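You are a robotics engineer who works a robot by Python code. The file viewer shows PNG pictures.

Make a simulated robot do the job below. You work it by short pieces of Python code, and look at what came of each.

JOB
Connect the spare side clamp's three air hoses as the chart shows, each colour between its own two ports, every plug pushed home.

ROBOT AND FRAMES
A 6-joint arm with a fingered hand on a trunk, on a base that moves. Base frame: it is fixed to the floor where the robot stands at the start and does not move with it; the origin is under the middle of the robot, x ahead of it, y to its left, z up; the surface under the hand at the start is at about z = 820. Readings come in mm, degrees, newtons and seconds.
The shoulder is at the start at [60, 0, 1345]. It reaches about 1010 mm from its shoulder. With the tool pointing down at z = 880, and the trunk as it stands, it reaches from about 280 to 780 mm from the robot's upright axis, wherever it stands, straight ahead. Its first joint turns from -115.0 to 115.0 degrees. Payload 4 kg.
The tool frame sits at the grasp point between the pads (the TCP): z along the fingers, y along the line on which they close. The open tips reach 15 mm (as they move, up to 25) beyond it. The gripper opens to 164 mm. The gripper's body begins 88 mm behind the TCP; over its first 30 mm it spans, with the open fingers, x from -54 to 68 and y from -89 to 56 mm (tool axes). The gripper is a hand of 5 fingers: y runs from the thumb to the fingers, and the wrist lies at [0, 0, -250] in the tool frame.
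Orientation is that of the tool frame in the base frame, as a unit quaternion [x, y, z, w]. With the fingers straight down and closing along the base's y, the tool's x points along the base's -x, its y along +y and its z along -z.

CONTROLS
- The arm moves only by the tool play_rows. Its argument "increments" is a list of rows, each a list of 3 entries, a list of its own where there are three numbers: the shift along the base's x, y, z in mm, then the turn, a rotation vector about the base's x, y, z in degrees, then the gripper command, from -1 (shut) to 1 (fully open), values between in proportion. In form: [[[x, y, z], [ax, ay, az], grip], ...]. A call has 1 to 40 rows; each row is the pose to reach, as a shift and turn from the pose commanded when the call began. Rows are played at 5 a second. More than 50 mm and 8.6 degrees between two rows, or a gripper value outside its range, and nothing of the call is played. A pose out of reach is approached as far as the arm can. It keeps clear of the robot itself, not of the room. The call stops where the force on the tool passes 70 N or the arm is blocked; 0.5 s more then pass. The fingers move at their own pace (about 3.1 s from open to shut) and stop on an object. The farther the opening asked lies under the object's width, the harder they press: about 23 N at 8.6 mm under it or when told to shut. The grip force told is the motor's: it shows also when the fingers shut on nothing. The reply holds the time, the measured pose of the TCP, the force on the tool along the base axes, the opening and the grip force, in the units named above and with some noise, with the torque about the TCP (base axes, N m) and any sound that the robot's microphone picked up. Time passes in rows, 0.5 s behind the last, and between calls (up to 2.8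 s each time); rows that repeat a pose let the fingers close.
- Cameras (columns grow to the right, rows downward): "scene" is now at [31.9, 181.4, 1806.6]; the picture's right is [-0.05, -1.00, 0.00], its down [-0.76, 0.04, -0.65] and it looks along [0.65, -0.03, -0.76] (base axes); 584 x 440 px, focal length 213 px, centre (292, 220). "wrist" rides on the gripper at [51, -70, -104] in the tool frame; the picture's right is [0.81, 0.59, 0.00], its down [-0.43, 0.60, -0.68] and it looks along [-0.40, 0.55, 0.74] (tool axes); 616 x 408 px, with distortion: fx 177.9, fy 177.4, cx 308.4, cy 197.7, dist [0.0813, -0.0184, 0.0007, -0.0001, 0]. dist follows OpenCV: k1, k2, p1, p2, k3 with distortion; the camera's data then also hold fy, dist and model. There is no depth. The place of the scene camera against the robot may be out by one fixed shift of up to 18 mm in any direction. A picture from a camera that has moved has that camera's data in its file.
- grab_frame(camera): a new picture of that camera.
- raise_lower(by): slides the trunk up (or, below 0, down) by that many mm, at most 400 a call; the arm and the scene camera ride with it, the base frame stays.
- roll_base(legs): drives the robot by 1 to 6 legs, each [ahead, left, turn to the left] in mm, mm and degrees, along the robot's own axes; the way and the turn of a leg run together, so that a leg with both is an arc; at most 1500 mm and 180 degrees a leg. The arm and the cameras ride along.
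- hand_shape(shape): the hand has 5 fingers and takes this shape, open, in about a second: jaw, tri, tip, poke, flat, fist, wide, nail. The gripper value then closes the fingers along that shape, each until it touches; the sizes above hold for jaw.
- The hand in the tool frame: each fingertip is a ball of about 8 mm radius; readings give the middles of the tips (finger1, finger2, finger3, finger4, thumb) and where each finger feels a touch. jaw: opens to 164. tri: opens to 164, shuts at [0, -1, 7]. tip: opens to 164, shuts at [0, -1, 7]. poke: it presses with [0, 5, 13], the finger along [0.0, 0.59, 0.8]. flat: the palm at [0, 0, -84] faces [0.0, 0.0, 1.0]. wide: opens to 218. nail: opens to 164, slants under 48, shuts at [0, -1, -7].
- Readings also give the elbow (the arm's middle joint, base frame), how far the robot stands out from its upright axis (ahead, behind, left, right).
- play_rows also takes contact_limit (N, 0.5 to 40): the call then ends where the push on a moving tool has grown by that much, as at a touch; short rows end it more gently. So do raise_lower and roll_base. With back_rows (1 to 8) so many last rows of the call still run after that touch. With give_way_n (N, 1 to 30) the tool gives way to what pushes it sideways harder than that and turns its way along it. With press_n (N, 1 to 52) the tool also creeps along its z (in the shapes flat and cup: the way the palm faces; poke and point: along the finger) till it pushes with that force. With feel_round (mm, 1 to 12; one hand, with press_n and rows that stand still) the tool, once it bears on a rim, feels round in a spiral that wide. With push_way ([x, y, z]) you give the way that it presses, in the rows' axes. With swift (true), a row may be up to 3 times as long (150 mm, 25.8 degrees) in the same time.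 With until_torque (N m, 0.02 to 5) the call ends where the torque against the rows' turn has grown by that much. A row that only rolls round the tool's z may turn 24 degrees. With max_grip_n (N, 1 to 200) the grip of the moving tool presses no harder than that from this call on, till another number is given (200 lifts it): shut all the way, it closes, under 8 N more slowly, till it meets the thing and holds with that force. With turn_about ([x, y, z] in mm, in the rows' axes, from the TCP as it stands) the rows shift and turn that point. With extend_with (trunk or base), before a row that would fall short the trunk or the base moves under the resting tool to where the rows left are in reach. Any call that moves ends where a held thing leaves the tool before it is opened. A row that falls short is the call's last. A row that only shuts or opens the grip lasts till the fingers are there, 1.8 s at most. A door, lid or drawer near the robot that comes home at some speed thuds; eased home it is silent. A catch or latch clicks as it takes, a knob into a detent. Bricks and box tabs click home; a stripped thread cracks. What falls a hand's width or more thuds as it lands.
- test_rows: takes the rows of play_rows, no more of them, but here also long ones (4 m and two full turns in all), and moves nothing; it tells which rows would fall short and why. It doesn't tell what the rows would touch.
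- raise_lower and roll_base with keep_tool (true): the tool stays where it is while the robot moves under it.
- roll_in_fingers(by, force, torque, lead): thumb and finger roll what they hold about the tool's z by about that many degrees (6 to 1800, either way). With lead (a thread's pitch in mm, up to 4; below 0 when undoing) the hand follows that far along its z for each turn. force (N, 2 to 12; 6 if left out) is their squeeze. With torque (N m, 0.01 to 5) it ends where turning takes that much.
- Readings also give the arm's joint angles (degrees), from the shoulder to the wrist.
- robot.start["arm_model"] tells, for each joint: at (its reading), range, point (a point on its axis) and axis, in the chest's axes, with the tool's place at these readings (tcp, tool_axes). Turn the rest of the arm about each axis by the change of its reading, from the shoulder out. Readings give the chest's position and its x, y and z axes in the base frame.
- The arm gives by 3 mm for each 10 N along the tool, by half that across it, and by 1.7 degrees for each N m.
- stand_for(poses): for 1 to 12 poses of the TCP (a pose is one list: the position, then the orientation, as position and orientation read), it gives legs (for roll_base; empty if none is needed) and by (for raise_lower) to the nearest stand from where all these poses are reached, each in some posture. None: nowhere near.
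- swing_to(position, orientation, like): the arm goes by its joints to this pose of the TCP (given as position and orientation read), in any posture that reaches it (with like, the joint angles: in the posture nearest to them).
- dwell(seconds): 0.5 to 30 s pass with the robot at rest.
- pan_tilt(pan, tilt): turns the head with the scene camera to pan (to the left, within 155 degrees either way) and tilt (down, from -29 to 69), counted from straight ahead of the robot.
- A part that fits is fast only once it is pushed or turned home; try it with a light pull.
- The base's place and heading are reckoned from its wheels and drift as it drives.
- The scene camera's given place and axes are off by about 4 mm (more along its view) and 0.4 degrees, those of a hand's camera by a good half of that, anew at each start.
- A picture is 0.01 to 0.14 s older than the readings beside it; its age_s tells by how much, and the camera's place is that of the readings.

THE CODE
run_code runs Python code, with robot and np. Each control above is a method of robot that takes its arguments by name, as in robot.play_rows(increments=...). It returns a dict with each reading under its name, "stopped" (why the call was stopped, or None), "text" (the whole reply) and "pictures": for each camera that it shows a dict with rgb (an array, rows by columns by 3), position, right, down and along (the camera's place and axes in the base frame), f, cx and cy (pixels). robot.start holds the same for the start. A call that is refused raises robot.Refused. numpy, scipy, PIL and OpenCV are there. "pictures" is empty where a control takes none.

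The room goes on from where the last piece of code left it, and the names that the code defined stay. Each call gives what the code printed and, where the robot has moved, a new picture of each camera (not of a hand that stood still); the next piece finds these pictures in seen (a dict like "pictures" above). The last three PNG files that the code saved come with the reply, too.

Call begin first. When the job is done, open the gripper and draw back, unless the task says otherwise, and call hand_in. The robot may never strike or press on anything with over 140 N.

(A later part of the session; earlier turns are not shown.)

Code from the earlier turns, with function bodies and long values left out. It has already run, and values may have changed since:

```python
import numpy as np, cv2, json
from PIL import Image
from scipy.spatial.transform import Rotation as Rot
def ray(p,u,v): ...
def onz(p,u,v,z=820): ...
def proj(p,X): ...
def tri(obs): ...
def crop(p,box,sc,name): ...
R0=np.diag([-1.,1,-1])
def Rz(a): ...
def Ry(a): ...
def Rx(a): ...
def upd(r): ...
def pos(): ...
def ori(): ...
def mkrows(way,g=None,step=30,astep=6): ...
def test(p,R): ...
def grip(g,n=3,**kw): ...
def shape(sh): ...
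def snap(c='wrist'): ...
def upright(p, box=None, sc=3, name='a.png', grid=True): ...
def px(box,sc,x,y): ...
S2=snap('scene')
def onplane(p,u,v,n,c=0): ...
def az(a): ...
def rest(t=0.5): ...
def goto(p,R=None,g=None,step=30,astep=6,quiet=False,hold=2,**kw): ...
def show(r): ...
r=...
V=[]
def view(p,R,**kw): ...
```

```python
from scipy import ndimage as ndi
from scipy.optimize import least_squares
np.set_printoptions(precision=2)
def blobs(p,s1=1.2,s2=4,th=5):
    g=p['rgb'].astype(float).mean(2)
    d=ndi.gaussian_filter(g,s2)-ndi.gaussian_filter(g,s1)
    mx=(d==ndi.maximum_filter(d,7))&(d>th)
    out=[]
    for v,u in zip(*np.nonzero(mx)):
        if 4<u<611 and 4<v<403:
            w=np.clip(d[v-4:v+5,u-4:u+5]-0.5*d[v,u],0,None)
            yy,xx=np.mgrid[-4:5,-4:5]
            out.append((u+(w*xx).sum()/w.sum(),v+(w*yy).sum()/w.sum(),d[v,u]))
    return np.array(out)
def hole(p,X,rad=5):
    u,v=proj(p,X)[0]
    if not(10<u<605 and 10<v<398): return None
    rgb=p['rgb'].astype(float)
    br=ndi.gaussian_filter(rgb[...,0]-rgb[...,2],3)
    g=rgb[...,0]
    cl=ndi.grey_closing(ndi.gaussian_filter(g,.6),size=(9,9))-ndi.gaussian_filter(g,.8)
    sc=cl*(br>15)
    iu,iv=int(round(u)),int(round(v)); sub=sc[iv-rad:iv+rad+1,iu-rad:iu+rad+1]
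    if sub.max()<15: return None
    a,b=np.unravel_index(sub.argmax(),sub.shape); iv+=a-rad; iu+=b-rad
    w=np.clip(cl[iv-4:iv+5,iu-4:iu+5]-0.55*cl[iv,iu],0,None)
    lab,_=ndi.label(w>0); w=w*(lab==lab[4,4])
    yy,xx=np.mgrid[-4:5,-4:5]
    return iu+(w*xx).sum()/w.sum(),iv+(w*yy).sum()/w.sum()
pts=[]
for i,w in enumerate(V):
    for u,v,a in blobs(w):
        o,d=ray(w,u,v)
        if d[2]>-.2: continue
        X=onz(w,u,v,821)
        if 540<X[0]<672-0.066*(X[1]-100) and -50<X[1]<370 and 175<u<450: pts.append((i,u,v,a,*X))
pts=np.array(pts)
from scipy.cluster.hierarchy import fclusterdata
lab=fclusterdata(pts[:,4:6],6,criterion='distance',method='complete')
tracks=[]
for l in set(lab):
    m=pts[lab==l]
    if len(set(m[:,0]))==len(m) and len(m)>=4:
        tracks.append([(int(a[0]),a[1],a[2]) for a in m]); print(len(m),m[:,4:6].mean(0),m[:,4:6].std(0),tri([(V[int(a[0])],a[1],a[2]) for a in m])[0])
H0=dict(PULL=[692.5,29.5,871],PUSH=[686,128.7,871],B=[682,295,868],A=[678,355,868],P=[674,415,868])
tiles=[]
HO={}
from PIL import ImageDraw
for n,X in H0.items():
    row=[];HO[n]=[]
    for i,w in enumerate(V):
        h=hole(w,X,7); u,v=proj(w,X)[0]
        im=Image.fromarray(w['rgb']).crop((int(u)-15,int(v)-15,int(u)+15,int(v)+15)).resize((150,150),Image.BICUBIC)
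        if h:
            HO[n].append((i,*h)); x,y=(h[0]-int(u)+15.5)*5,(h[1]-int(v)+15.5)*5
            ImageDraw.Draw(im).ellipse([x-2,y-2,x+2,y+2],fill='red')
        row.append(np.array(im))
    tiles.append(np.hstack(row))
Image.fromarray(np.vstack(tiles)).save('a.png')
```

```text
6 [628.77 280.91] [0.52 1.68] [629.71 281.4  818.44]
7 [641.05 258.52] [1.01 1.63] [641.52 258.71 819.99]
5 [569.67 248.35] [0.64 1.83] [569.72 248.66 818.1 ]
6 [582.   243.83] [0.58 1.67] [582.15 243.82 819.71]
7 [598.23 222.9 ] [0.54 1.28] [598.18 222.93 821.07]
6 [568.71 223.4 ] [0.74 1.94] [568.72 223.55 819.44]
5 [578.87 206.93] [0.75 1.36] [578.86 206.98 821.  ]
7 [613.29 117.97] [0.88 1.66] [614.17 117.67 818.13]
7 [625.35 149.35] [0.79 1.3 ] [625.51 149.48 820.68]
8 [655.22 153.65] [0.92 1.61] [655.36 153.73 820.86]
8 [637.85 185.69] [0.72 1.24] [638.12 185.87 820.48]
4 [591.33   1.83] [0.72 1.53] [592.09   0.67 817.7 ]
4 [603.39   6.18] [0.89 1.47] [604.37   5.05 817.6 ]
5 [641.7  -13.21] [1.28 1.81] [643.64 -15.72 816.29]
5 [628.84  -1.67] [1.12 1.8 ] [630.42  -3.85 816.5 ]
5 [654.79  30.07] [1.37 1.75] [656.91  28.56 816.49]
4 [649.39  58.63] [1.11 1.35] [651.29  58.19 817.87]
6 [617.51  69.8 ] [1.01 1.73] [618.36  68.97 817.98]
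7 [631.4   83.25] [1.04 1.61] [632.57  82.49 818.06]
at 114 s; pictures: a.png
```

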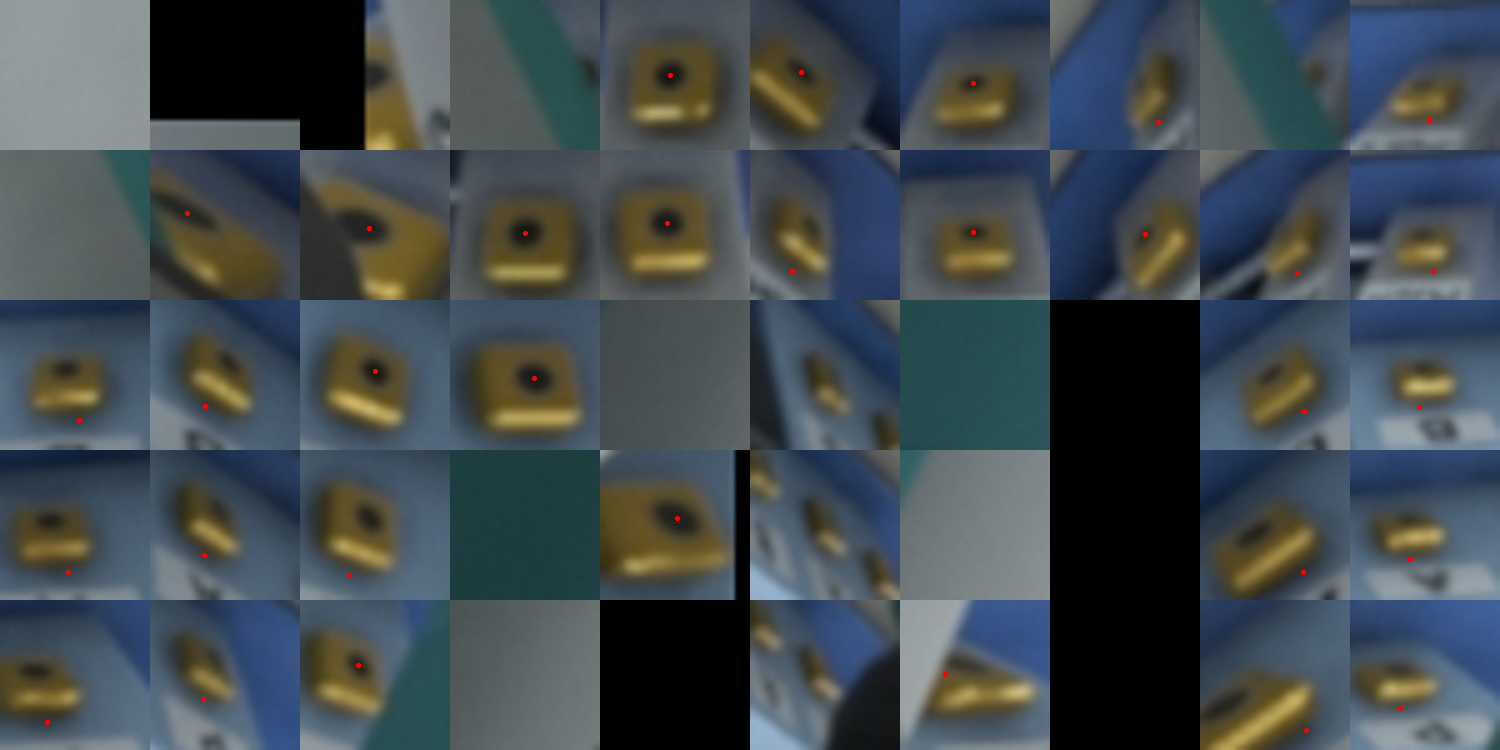

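```python
man=dict(PULL={4:(70.5,75),5:(51,72),6:(73,83)},PUSH={3:(75,83),4:(67,73),6:(73,82),7:(95,84),5:(61,75)},B={0:(66,69),1:(80,60),2:(75,71),3:(84,78),8:(71,75)},A={0:(50,71),1:(66,57),2:(70,67),4:(77,68),8:(54,83)},P={0:(35,70),1:(55,56),2:(58,65),8:(24,103)})
HT={}
for n,d in man.items():
    HT[n]=[]
    for i,(x,y) in d.items():
        u,v=proj(V[i],H0[n])[0]; HT[n].append((i,int(u)-15.5+x/5,int(v)-15.5+y/5))
def corr(w,c,mode='cam'):
    q=dict(w); M=np.stack([w['right'],w['down'],w['along']],1)
    Rt=M@MCT.T
    base=np.array(w['position']) if mode=='cam' else w['tcp']+Rt@np.array([51,-70,-104.6])
    q['position']=base+Rt@c[:3]
    M2=M@Rot.from_rotvec(np.radians(c[3:6])).as_matrix()
    q['right'],q['down'],q['along']=M2.T
    return q
Ms=[w['R'].T@np.stack([w['right'],w['down'],w['along']],1) for w in V]
MCT=Rot.from_matrix(Ms).mean().as_matrix(); print(np.round(MCT,4).tolist(), np.degrees((Rot.from_matrix(Ms)*Rot.from_matrix(MCT).inv()).magnitude()))
def BA(mode,free=False):
    alltr=tracks+list(HT.values()); ns=len(tracks)
    X0=np.array([tri([(V[i],u,v) for i,u,v in t])[0] for t in alltr])
    def res(x):
        c=x[:6];X=x[7:7+X0.size].reshape(-1,3); dv=x[7+X0.size:].reshape(-1,3)
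        Q=[corr(w,c,mode) for w in V]
        if free:
            for q,d in zip(Q,dv): q['position']=q['position']+d
        r=[proj(Q[i],X[k])[0]-[u,v] for k,t in enumerate(alltr) for i,u,v in t]
        return np.concatenate([np.ravel(r)/0.25,c[:3]/2.5,c[3:]/0.35,(X[:ns,2]-x[6])/0.3,dv.ravel()/0.8])
    x0=np.concatenate([np.zeros(6),[820],X0.ravel(),np.zeros(3*len(V) if free else 0)])
    o=least_squares(res,x0,loss='soft_l1',x_scale='jac')
    n=sum(len(t) for t in alltr)*2
    print(mode,free,'rms px',np.sqrt(np.mean(o.fun[:n]**2))*.25,'c',o.x[:6],'table',o.x[6]); 
    X=o.x[7:7+X0.size].reshape(-1,3); print(X[ns:])
    if free: print(o.x[7+X0.size:].reshape(-1,3).T)
    return o.x
xa=BA('cam');xb=BA('tcp');xc=BA('cam',True);xd=BA('tcp',True)
```

```text
[[0.8092, -0.4323, -0.3978], [0.5875, 0.5951, 0.5484], [-0.0004, -0.6775, 0.7356]] [0.13 0.12 0.15 0.12 0.11 0.12 0.25 0.05 0.11 0.08]
cam False rms px 0.45070679455033774 c [-4.66  3.41 -1.2   0.35  0.28  0.21] table 822.8529970745818
[[698.07  27.08 871.5 ]
 [691.27 126.57 871.88]
 [678.78 291.11 874.18]
 [676.04 346.61 872.8 ]
 [673.16 402.51 872.26]]
tcp False rms px 0.6028051565117196 c [-2.25  3.85 -0.67  0.29  0.02 -0.3 ] table 821.1098898183245
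[[698.5   27.02 871.49]
 [691.37 127.25 870.5 ]
 [679.   292.38 871.63]
 [675.68 347.18 870.62]
 [670.73 401.72 871.77]]
cam True rms px 0.17128543131733306 c [-2.94  2.28  0.4  -0.05  0.16 -0.05] table 821.7494536301953
[[697.88  26.99 871.55]
 [691.03 126.75 871.29]
 [679.57 291.57 871.29]
 [675.57 346.51 871.27]
 [672.2  401.85 870.59]]
[[ 0.17  0.08  0.11  0.04  0.02 -0.01  0.62 -0.02 -0.28 -0.95]
 [ 0.65  0.23 -0.45 -0.28  0.46 -0.   -0.46 -0.06 -0.93  0.89]
 [-0.12  0.58 -0.46 -0.89  0.97  0.22  0.45 -0.1  -0.75  0.07]]
tcp True rms px 0.16869697023836686 c [-2.06  2.15  1.22 -0.06  0.16 -0.15] table 819.9757431250576
[[698.41  27.06 870.05]
 [691.34 127.21 869.69]
 [679.52 292.42 869.51]
 [675.48 347.46 869.41]
 [671.96 402.87 868.76]]
[[ 0.53 -0.41  0.06  0.74 -0.24  0.16  0.09 -0.39  0.3  -1.03]
 [ 0.35  0.18 -1.57  0.23  0.22  0.68 -0.08 -0.58  0.46 -0.88]
 [-0.5   0.13 -0.52  0.26 -0.46  0.06  0.71  0.09 -0.14  0.38]]
at 114 s; pictures: none, as the robot has not moved
```

```python
def cal(w):
    a=corr(w,xc[:6],'cam'); b=corr(w,xd[:6],'tcp')
    q=dict(a)
    for k in ['position','right','down','along']: q[k]=(a[k]+b[k])/2
    return q
Q=[cal(w) for w in V]
PORT={n:tri([(Q[i],u,v) for i,u,v in t])[0] for n,t in HT.items()}; print(PORT)
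TH=4.0; EX=Rz(TH)[:,0]; EY=Rz(TH)[:,1]; EZ=np.array([0,0,1.])
O=np.array([691.2,127,870.3])
def W(a,b,c): return O+a*EX+b*EY+c*EZ
def L(X): return Rz(TH).T@(np.array(X)-O)
print({n:L(x) for n,x in PORT.items()})
def overlay(q,boxes,box,sc,name=None,pts=()):
    im=upright(q,box,sc,None); d=ImageDraw.Draw(im)
    def P(X): 
        u=proj(q,X); return [((a-box[0]+.5)*sc,(b-box[1]+.5)*sc) for a,b in u]
    for lo,hi in boxes:
        for ax in range(3):
            for i in (0,1):
                for j in (0,1):
                    a=list(lo);b=list(lo); o=[k for k in range(3) if k!=ax]
                    a[o[0]]=b[o[0]]=(lo,hi)[i][o[0]];a[o[1]]=b[o[1]]=(lo,hi)[j][o[1]];b[ax]=hi[ax]
                    d.line(P(np.linspace(W(*a),W(*b),6)),fill='red')
    for X in pts:
        x,y=P(X)[0]; d.ellipse([x-2,y-2,x+2,y+2],fill='lime')
    if name: im.save(name)
    return im
BX=[((10,-20,-40),(80,20,38)),((10,-120,-40),(80,-80,38)),((10,137,-40),(55,303,38)),((0,-10,-10),(10,10,10)),((0,155.4,-10),(10,175.4,10))]
overlay(Q[6],BX,(210,140,450,260),6,'a.png');overlay(Q[7],BX,(240,20,520,280),4,'b.png');overlay(Q[1],BX,(200,110,400,280),6,'c.png')
```

```text
{'PULL': array([698.09,  26.89, 870.33]), 'PUSH': array([691.36, 126.97, 869.99]), 'B': array([679.08, 291.99, 871.  ]), 'A': array([675.65, 346.98, 870.28]), 'P': array([672.72, 402.47, 869.36])}
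{'PULL': array([  -0.11, -100.35,    0.03]), 'PUSH': array([ 0.16, -0.04, -0.31]), 'B': array([ -0.58, 165.43,   0.7 ]), 'A': array([ -0.17, 220.53,  -0.02]), 'P': array([  0.78, 276.09,  -0.94])}
at 114 s; pictures: a.png, b.png, c.png
```

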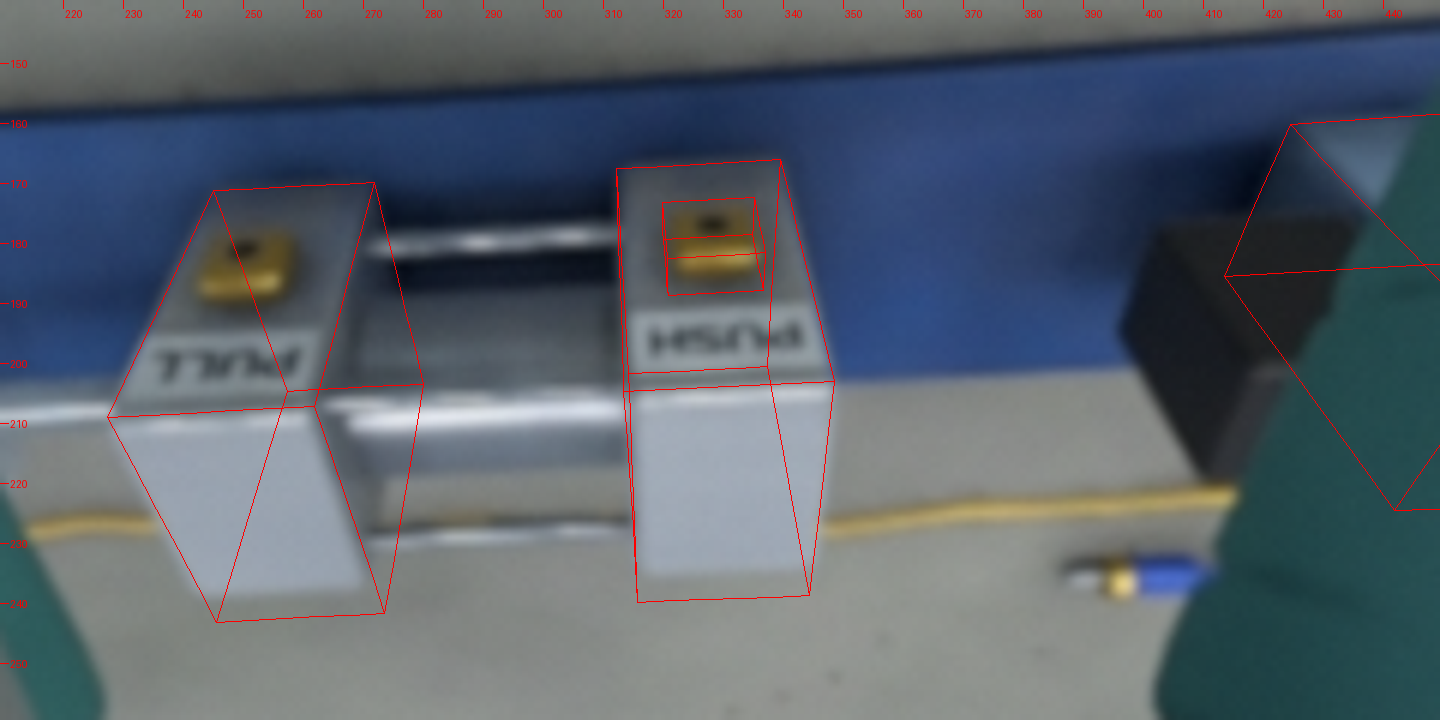

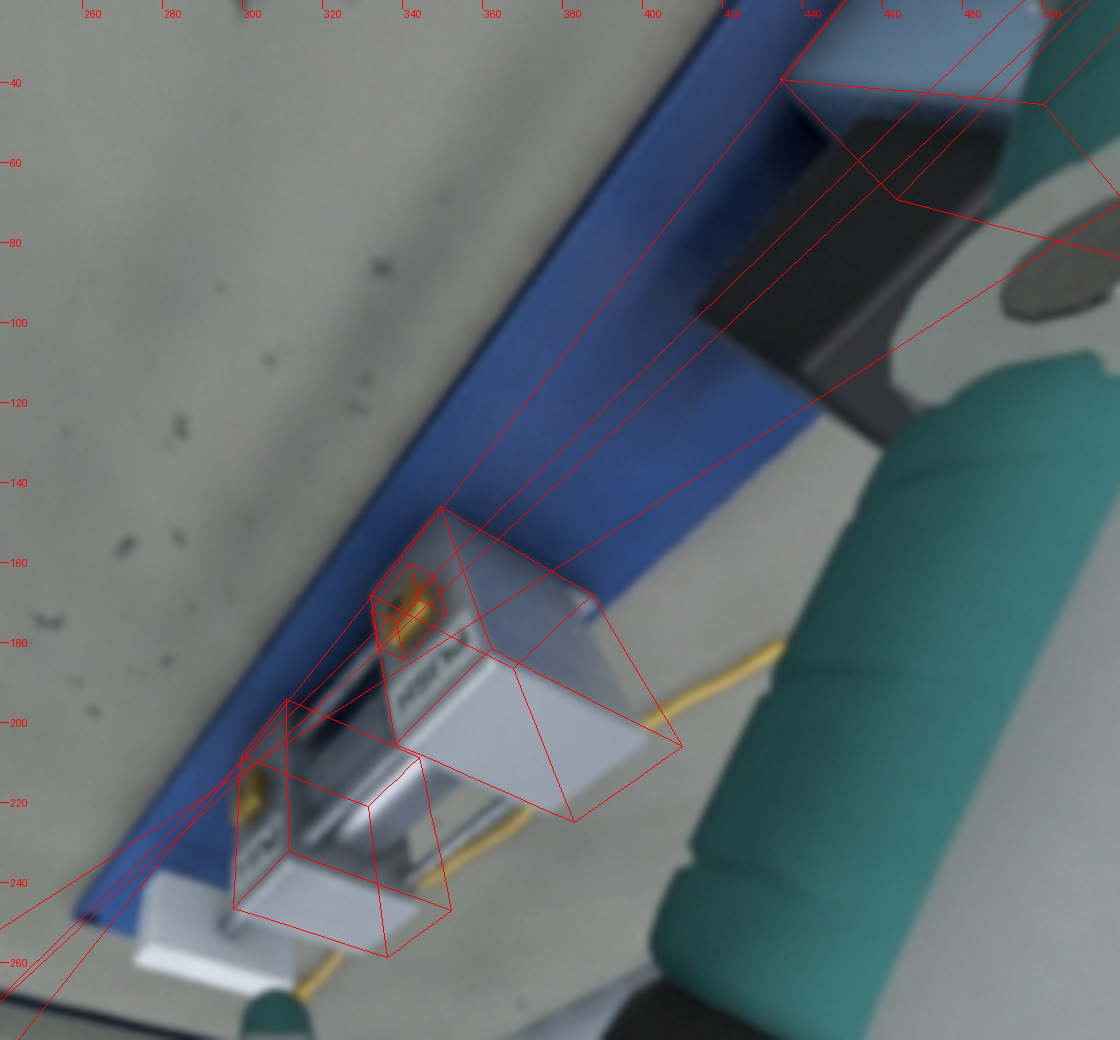

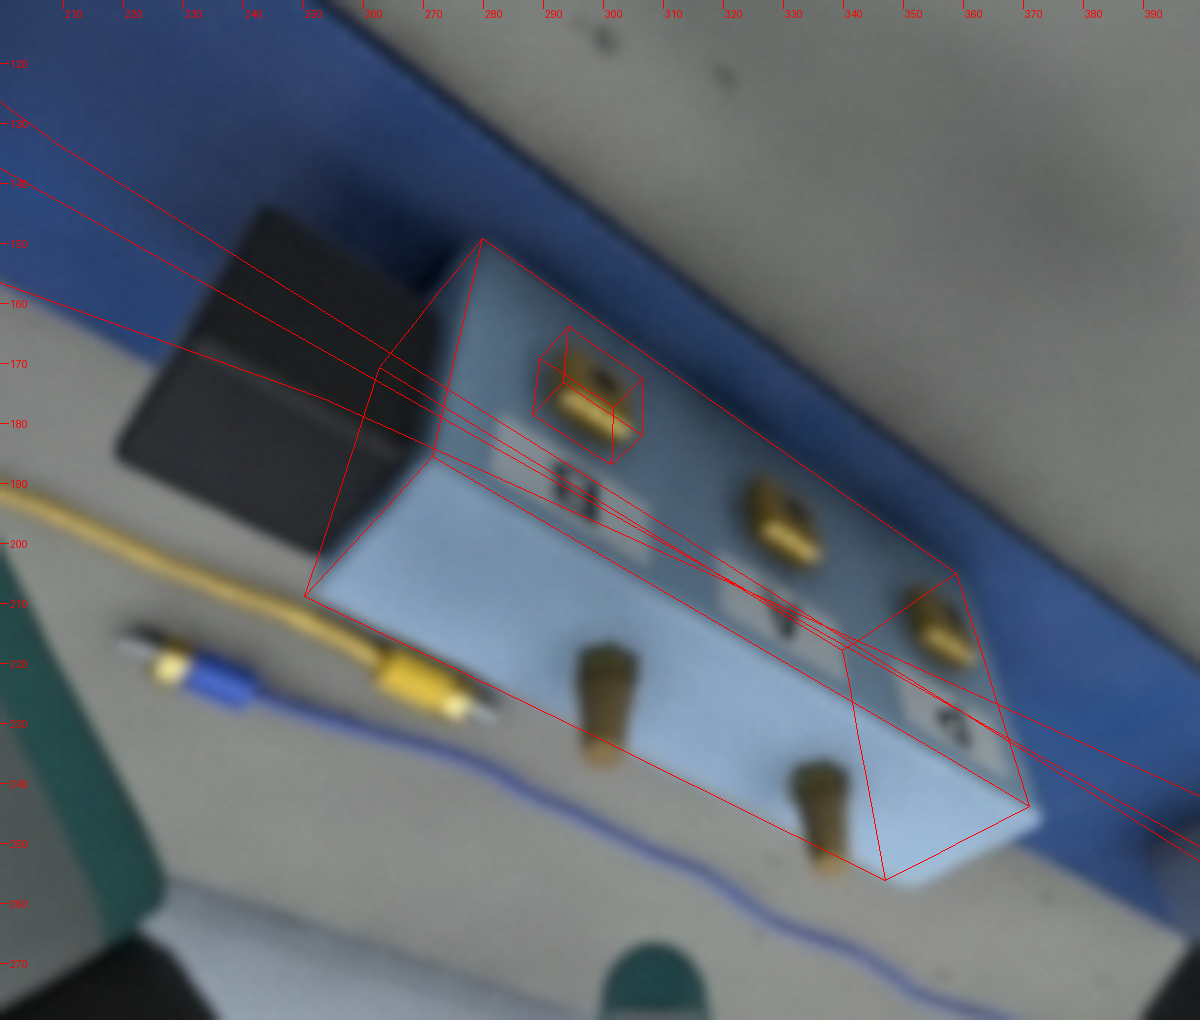

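```python
def hand_pts():
    P=[]
    for nm,a,ch in [('f2',54,0),('f3',126,0),('th',-90,0),('f1',-18,1),('f4',198,1)]:
        c=[(48,-90,11),(51,-41,10),(34,-13,9),(16,8,8)] if not ch else [(50,-90,11),(82,-51,10),(101,-23,9),(112,-4,8)]
        c=np.array(c,float)
        for i in range(3):
            for s_ in np.linspace(0,1,12):
                r_,z_,rad=c[i]*(1-s_)+c[i+1]*s_
                P.append((r_*np.cos(np.radians(a)),r_*np.sin(np.radians(a)),z_,rad,['f1','f2','f3','f4','th'].index(nm)))
    P.append((51,-70,-110,22,5))
    return np.array(P)
HP=hand_pts()
OB=[((9,-20,-40),(70,20,40)),((9,-120,-40),(70,-80,40)),((12,-80,-36),(67,-20,36)),((9,137,-40),(54,305,39)),((14,97,-20),(49,137,22)),((26,187,39),(38,199,64)),((26,242,39),(38,254,64)),((34,-195,-6),(46,-120,6)),((5,-205,-22),(75,-190,24)),((9,480,-40),(60,530,45)),((-25,-290,-50),(80,620,-40)),((-400,-500,-100),(400,800,-50))]
PB=dict(PULL=-100.2,PUSH=0,B=165.4,A=220.5,P=275.8,AIR=505)
def Rins(t,roll,mir=False):
    # local frame; roll>0 leans the hand to the right
    return Rx(roll)@Ry(-t)@Rz(180 if mir else 0)@R0
def clear(port,t,roll,mir=False,gd=19):
    R=Rins(t,roll,mir); best=(99,None)
    out=np.full(6,99.)
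    for a in (-15,-8,0):
        X=(HP[:,:3]-[0,0,9])@R.T+[a-gd,PB[port],0]
        for lo,hi in OB:
            d=np.linalg.norm(np.maximum(np.maximum(np.array(lo)-X,X-np.array(hi)),0),axis=1)-HP[:,3]
            for k in range(6): out[k]=min(out[k],d[HP[:,4]==k].min())
    return out
for port in PB:
    for mir in (False,True):
        for t in (0,6,14):
            print(port,'mir' if mir else '   ',t,' '.join('%d:%.0f(%d)'%(ro,clear(port,t,ro,mir).min(),clear(port,t,ro,mir).argmin()) for ro in (-60,-45,-30,-20,-10,0,10,20,30)))
```

```text
PULL     0 -60:-11(2) -45:-11(2) -30:-9(2) -20:-9(2) -10:-7(2) 0:-4(2) 10:-2(2) 20:-5(2) 30:-4(2)
PULL     6 -60:-6(3) -45:-6(3) -30:-8(3) -20:-7(3) -10:-3(3) 0:1(2) 10:0(2) 20:-1(2) 30:-0(2)
PULL     14 -60:1(3) -45:4(3) -30:3(3) -20:-0(3) -10:1(3) 0:6(3) 10:5(2) 20:4(2) 30:4(2)
PULL mir 0 -60:-11(0) -45:-10(0) -30:-10(0) -20:-10(0) -10:-9(0) 0:-9(0) 10:-9(0) 20:-9(0) 30:-9(0)
PULL mir 6 -60:-11(0) -45:-10(0) -30:-10(0) -20:-9(0) -10:-9(0) 0:-9(0) 10:-8(0) 20:-8(0) 30:-8(0)
PULL mir 14 -60:-11(0) -45:-10(0) -30:-9(0) -20:-9(0) -10:-8(0) 0:-6(0) 10:-0(0) 20:-0(0) 30:3(0)
PUSH     0 -60:-8(3) -45:-9(3) -30:-9(3) -20:-9(3) -10:-9(3) 0:-9(3) 10:-9(3) 20:-10(3) 30:-10(3)
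PUSH     6 -60:-6(3) -45:-6(3) -30:-8(3) -20:-7(3) -10:-8(3) 0:-9(3) 10:-9(3) 20:-9(3) 30:-10(3)
PUSH     14 -60:1(3) -45:4(3) -30:3(3) -20:-0(3) -10:-0(3) 0:-6(3) 10:-8(3) 20:-9(3) 30:-9(3)
PUSH mir 0 -60:-22(5) -45:-19(5) -30:-4(1) -20:-5(1) -10:-2(1) 0:-4(1) 10:-7(1) 20:-9(1) 30:-9(1)
PUSH mir 6 -60:-22(5) -45:-22(5) -30:-0(1) -20:-1(1) -10:1(1) 0:1(1) 10:-3(0) 20:-7(0) 30:-8(0)
PUSH mir 14 -60:-15(5) -45:-14(5) -30:4(1) -20:4(1) -10:5(1) 0:6(0) 10:0(0) 20:-0(0) 30:3(0)
B     0 -60:-11(2) -45:-11(2) -30:-10(2) -20:-10(2) -10:-10(2) 0:-8(2) 10:-6(2) 20:-4(2) 30:-4(3)
B     6 -60:-9(3) -45:-9(3) -30:-7(2) -20:-7(2) -10:-5(2) 0:-3(3) 10:-1(2) 20:-1(2) 30:-3(3)
B     14 -60:-3(3) -45:-7(3) -30:1(2) -20:1(2) -10:2(2) 0:1(3) 10:4(2) 20:4(2) 30:-0(3)
B mir 0 -60:-22(5) -45:-22(5) -30:-10(0) -20:-10(0) -10:-9(0) 0:-7(0) 10:-4(0) 20:-2(1) 30:-7(1)
B mir 6 -60:-19(5) -45:-22(5) -30:-10(0) -20:-9(0) -10:-7(0) 0:-8(0) 10:-2(0) 20:1(0) 30:-1(1)
B mir 14 -60:-12(5) -45:-14(5) -30:-9(0) -20:-9(0) -10:-4(0) 0:-7(0) 10:-3(0) 20:6(1) 30:7(1)
A     0 -60:-10(2) -45:-11(2) -30:-10(2) -20:-10(2) -10:-10(2) 0:-8(2) 10:-9(3) 20:-10(3) 30:-10(3)
A     6 -60:-7(2) -45:-9(3) -30:-7(2) -20:-7(2) -10:-5(2) 0:-8(3) 10:-7(3) 20:-9(3) 30:-10(3)
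A     14 -60:-2(3) -45:-7(3) -30:1(2) -20:1(2) -10:-3(3) 0:-7(3) 10:-4(3) 20:-9(3) 30:-9(3)
A mir 0 -60:-11(0) -45:-10(0) -30:-10(0) -20:-10(0) -10:-9(0) 0:-8(1) 10:-10(1) 20:-10(1) 30:-10(1)
A mir 6 -60:-10(0) -45:-10(0) -30:-10(0) -20:-9(0) -10:-7(0) 0:-8(0) 10:-5(1) 20:-7(1) 30:-7(1)
A mir 14 -60:-10(0) -45:-10(0) -30:-9(0) -20:-9(0) -10:-4(0) 0:-7(0) 10:-3(0) 20:1(1) 30:1(1)
P     0 -60:-2(3) -45:0(3) -30:-0(3) -20:-2(3) -10:-4(3) 0:-7(3) 10:-9(3) 20:-10(3) 30:-10(3)
P     6 -60:1(3) -45:3(2) -30:3(3) -20:1(3) -10:-2(3) 0:-8(3) 10:-7(3) 20:-9(3) 30:-10(3)
P     14 -60:5(3) -45:7(2) -30:6(2) -20:6(2) -10:-3(3) 0:-7(3) 10:-5(3) 20:-9(3) 30:-9(3)
P mir 0 -60:-3(1) -45:-3(1) -30:-4(1) -20:-4(1) -10:-6(1) 0:-8(1) 10:-10(1) 20:-10(1) 30:-10(1)
P mir 6 -60:0(1) -45:0(1) -30:0(1) -20:-1(1) -10:-1(1) 0:-4(0) 10:-5(1) 20:-7(1) 30:-7(1)
P mir 14 -60:5(1) -45:5(1) -30:5(1) -20:4(1) -10:3(0) 0:1(0) 10:2(1) 20:1(1) 30:1(1)
AIR     0 -60:-9(3) -45:-8(3) -30:-9(3) -20:-9(3) -10:-9(3) 0:-6(3) 10:-6(2) 20:-6(2) 30:-5(2)
AIR     6 -60:-7(3) -45:-5(3) -30:-5(3) -20:-7(3) -10:-9(3) 0:-4(3) 10:-2(2) 20:-2(2) 30:-1(2)
AIR     14 -60:-2(3) -45:1(3) -30:0(3) -20:-2(3) -10:-5(3) 0:-1(3) 10:3(2) 20:4(2) 30:4(2)
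AIR mir 0 -60:-6(1) -45:-5(1) -30:-5(1) -20:-6(1) -10:-6(1) 0:-6(0) 10:-9(0) 20:-9(0) 30:-9(0)
AIR mir 6 -60:-2(1) -45:-1(1) -30:-1(1) -20:-2(1) -10:-2(1) 0:-4(0) 10:-9(0) 20:-7(0) 30:-5(0)
AIR mir 14 -60:4(1) -45:4(1) -30:4(1) -20:4(1) -10:3(1) 0:-1(0) 10:-5(0) 20:-2(0) 30:0(0)
at 114 s; pictures: none, as the robot has not moved
```

```python
print('chart',L([507,397,1088]),L([479,817,1079]),L([559,388,825]),L([542,476,825]),L([362,386,820]))
for port in PB:
    for t in (18,22,26,30,35):
        print(port,t,' '.join('%d:%.0f(%d)'%(ro,clear(port,t,ro).min(),clear(port,t,ro).argmin()) for ro in (-60,-50,-40,-30,-20,-10,0,10,20)))
```

```text
chart [-164.92  282.19  217.7 ] [-163.55  703.12  208.7 ] [-113.67  269.59  -45.3 ] [-124.49  358.56  -45.3 ] [-310.33  281.33  -50.3 ]
PULL 18 -60:5(3) -50:8(3) -40:8(2) -30:8(2) -20:6(3) -10:4(3) 0:8(3) 10:7(2) 20:6(2)
PULL 22 -60:10(3) -50:11(2) -40:11(2) -30:11(2) -20:11(2) -10:10(3) 0:10(2) 10:9(0) 20:4(0)
PULL 26 -60:12(2) -50:12(2) -40:12(2) -30:12(2) -20:12(2) -10:11(2) 0:7(0) 10:2(0) 20:-3(0)
PULL 30 -60:12(2) -50:12(2) -40:12(2) -30:12(2) -20:12(2) -10:7(0) 0:-0(0) 10:-5(0) 20:-8(0)
PULL 35 -60:13(2) -50:13(2) -40:13(2) -30:13(2) -20:6(0) -10:-2(0) 0:-8(0) 10:-8(0) 20:-8(0)
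PUSH 18 -60:5(3) -50:8(3) -40:9(3) -30:9(3) -20:6(3) -10:4(3) 0:1(3) 10:-5(3) 20:-8(3)
PUSH 22 -60:10(3) -50:11(2) -40:11(2) -30:11(2) -20:11(2) -10:10(3) 0:8(3) 10:1(3) 20:-7(3)
PUSH 26 -60:12(2) -50:12(2) -40:12(2) -30:12(2) -20:12(2) -10:11(2) 0:7(0) 10:2(0) 20:-3(0)
PUSH 30 -60:12(2) -50:12(2) -40:12(2) -30:12(2) -20:12(2) -10:7(0) 0:-0(0) 10:-5(0) 20:-8(0)
PUSH 35 -60:13(2) -50:13(2) -40:13(2) -30:13(2) -20:6(0) -10:-2(0) 0:-8(0) 10:-8(0) 20:-8(0)
B 18 -60:-1(3) -50:-8(3) -40:-3(3) -30:5(2) -20:5(2) -10:6(2) 0:4(3) 10:6(3) 20:7(2)
B 22 -60:0(3) -50:-6(3) -40:-1(3) -30:8(3) -20:9(2) -10:9(2) 0:8(3) 10:9(0) 20:4(0)
B 26 -60:1(3) -50:-4(3) -40:1(3) -30:9(3) -20:11(2) -10:11(2) 0:7(0) 10:2(0) 20:-3(0)
B 30 -60:3(3) -50:-1(3) -40:3(3) -30:11(3) -20:12(2) -10:7(0) 0:-0(0) 10:-5(0) 20:-8(0)
B 35 -60:5(3) -50:2(3) -40:7(3) -30:13(2) -20:6(0) -10:-2(0) 0:-8(0) 10:-8(0) 20:-8(0)
A 18 -60:-1(3) -50:-8(3) -40:-3(3) -30:5(2) -20:5(2) -10:-2(3) 0:-6(3) 10:-3(3) 20:-8(3)
A 22 -60:0(3) -50:-6(3) -40:-1(3) -30:8(3) -20:8(3) -10:-1(3) 0:-5(3) 10:-1(3) 20:-6(3)
A 26 -60:2(3) -50:-4(3) -40:1(3) -30:9(3) -20:9(3) -10:1(3) 0:-3(3) 10:0(3) 20:-3(3)
A 30 -60:3(3) -50:-1(3) -40:3(3) -30:11(3) -20:11(3) -10:3(3) 0:-1(3) 10:-5(0) 20:-8(0)
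A 35 -60:6(3) -50:2(3) -40:7(3) -30:13(2) -20:6(0) -10:-2(0) 0:-8(0) 10:-8(0) 20:-8(0)
P 18 -60:7(3) -50:8(2) -40:8(2) -30:8(2) -20:7(3) -10:-2(3) 0:-6(3) 10:-3(3) 20:-8(3)
P 22 -60:10(2) -50:10(2) -40:10(2) -30:10(2) -20:8(3) -10:-1(3) 0:-5(3) 10:-2(3) 20:-6(3)
P 26 -60:11(2) -50:11(2) -40:11(2) -30:11(2) -20:9(3) -10:1(3) 0:-3(3) 10:0(3) 20:-3(3)
P 30 -60:12(2) -50:12(2) -40:12(2) -30:12(2) -20:11(3) -10:3(3) 0:-1(3) 10:-5(0) 20:-8(0)
P 35 -60:13(2) -50:13(2) -40:13(2) -30:13(2) -20:6(0) -10:-2(0) 0:-8(0) 10:-8(0) 20:-8(0)
AIR 18 -60:0(3) -50:3(3) -40:4(3) -30:4(3) -20:2(3) -10:-1(3) 0:1(3) 10:6(2) 20:6(2)
AIR 22 -60:3(3) -50:7(3) -40:9(3) -30:9(3) -20:8(3) -10:4(3) 0:4(3) 10:9(0) 20:4(0)
AIR 26 -60:8(3) -50:11(3) -40:11(2) -30:11(2) -20:11(2) -10:11(3) 0:7(0) 10:2(0) 20:-3(0)
AIR 30 -60:12(2) -50:12(2) -40:12(2) -30:12(2) -20:12(2) -10:7(0) 0:-0(0) 10:-5(0) 20:-8(0)
AIR 35 -60:13(2) -50:13(2) -40:13(2) -30:13(2) -20:6(0) -10:-2(0) 0:-8(0) 10:-8(0) 20:-8(0)
at 114 s; pictures: none, as the robot has not moved
```

```python
V2=[]
def view(p,R,**kw):
    r=goto(p,R,quiet=True,hold=3,**kw); r=rest(1.0)
    w=snap(); w['tcp']=pos(); w['R']=ori(); q=cal(w); V2.append(q)
    print(len(V2)-1,'err',pos()-np.array(p),'q',r['joint angles'],r['stopped'])
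    return q
goto([690,280,1050],Rz(-54)@R0,quiet=True)
view([660,560,1030],Rz(-30)@R0)
Sa=snap('scene')
view([660,640,1030],Rz(-54)@R0)
view([670,690,1030],Rz(-100)@R0)
view([700,500,1050],Rz(20)@R0)
view([680,300,1150],Rz(60)@R0)
view([600,200,1150],Rz(60)@R0)
Image.fromarray(np.vstack([np.hstack([V2[2*i+j]['rgb'] for j in range(2)]) for i in range(3)])).save('a.png')
upright(Sa,(150,60,450,320),4,'b.png')
```

```text
0 err [-0.5 -1.1  0. ] q [-28.6, 30.2, 0.0, 94.7, 0.2, 55.0, -32.1] None
1 err [0.6 0.9 1.1] q [-35.4, 36.7, 0.0, 83.9, -0.2, 59.5, -0.7] None
2 err [-0.3 -1.4 -0.9] q [-38.4, 42.3, 0.0, 74.7, -0.1, 62.9, 47.9] None
3 err [0.1 1.1 1.2] q [-21.4, 30.6, 0.0, 90.8, 0.7, 58.8, -89.3] None
4 err [-0.9 -0.2 -0.8] q [-1.4, 15.1, 0.0, 98.5, 0.2, 66.0, -149.0] None
5 err [1.3 0.1 1.4] q [11.1, 5.0, 0.0, 110.9, -0.3, 64.2, -161.8] None
at 137 s; pictures: scene, wrist, a.png, b.png
```

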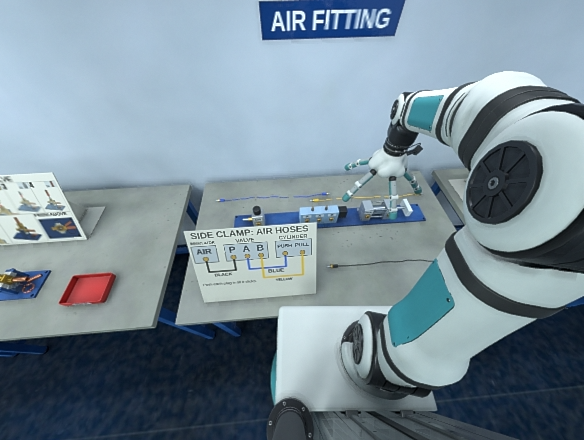

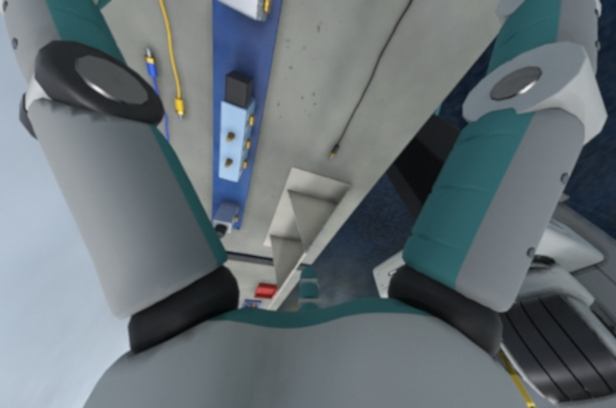

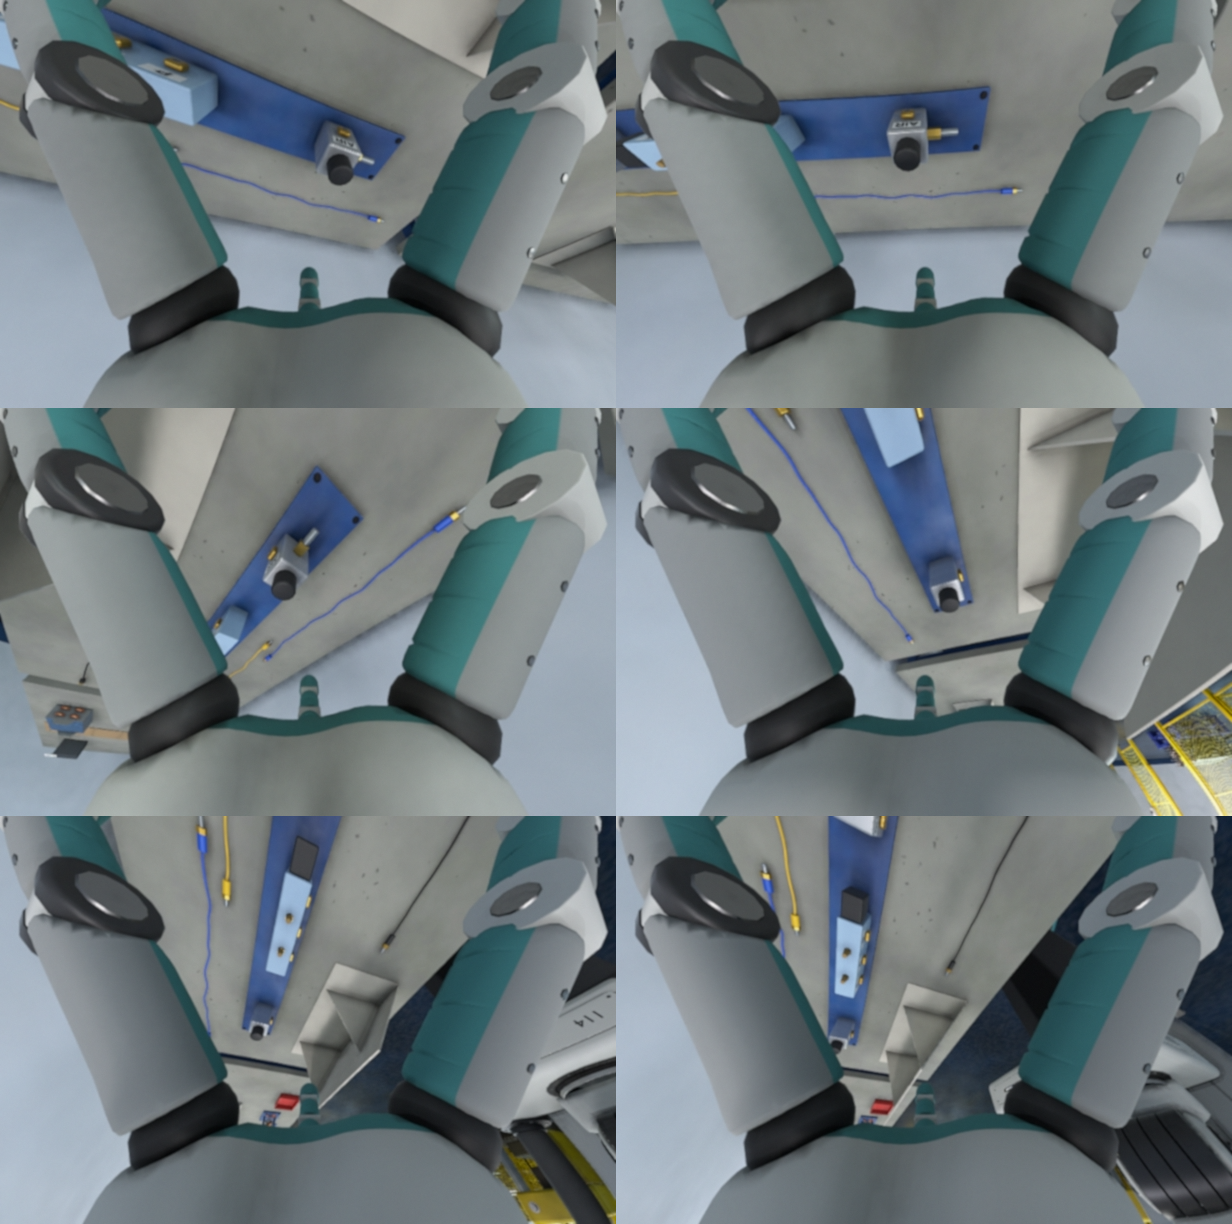

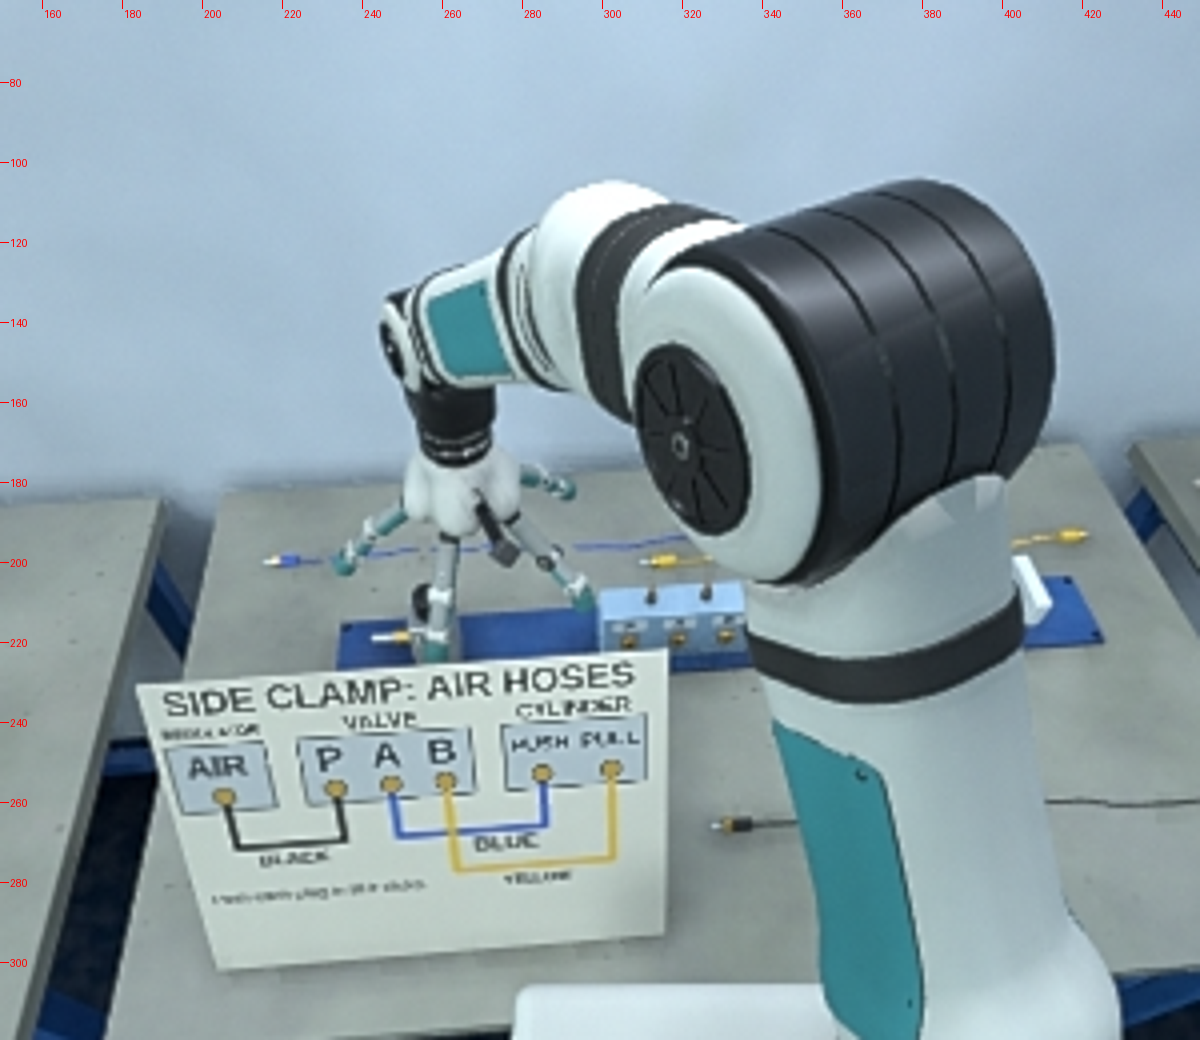

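```python
bs=(150,60)
for n,a,b in [('TR',(722,258),(668,648)),('TL',(86,300),(137,686)),('BR',(779,606),(665,933)),('BL',(224,647),(218,969))]:
    X,e=tri([(S2,*px((120,180),6,*a)),(Sa,*px(bs,4,*b))]); print(n,X,L(X),e)
ims=[]
for i in range(4):
    u,v=proj(V2[i],W(30,505,20))[0]; ims.append(np.array(upright(V2[i],(int(u)-40,int(v)-40,int(u)+40,int(v)+40),8,None))); print(int(u)-40,int(v)-40)
Image.fromarray(np.vstack([np.hstack(ims[:2]),np.hstack(ims[2:])])).save('a.png')
a=np.array(upright(V2[4],(270,130,420,320),5,None));b=np.array(upright(V2[5],(240,130,390,320),5,None))
Image.fromarray(np.hstack([a,b])).save('b.png')
```

```text
TR [ 508.58  397.18 1087.65] [-163.33  282.26  217.35] [array([-0. , -0.3]), array([0. , 0.4])]
TL [ 474.96  808.93 1088.23] [-168.15  695.35  217.93] [array([ 0. , -0.4]), array([-0. ,  0.5])]
BR [361.81 385.32 821.79] [-310.57  280.67  -48.51] [array([ 0. , -0.1]), array([-0. ,  0.2])]
BL [331.08 804.48 820.95] [-311.98  700.95  -49.35] [array([ 0.2, -0.3]), array([-0.2,  0.4])]
305 116
263 96
250 114
294 142
at 137 s; pictures: a.png, b.png
```

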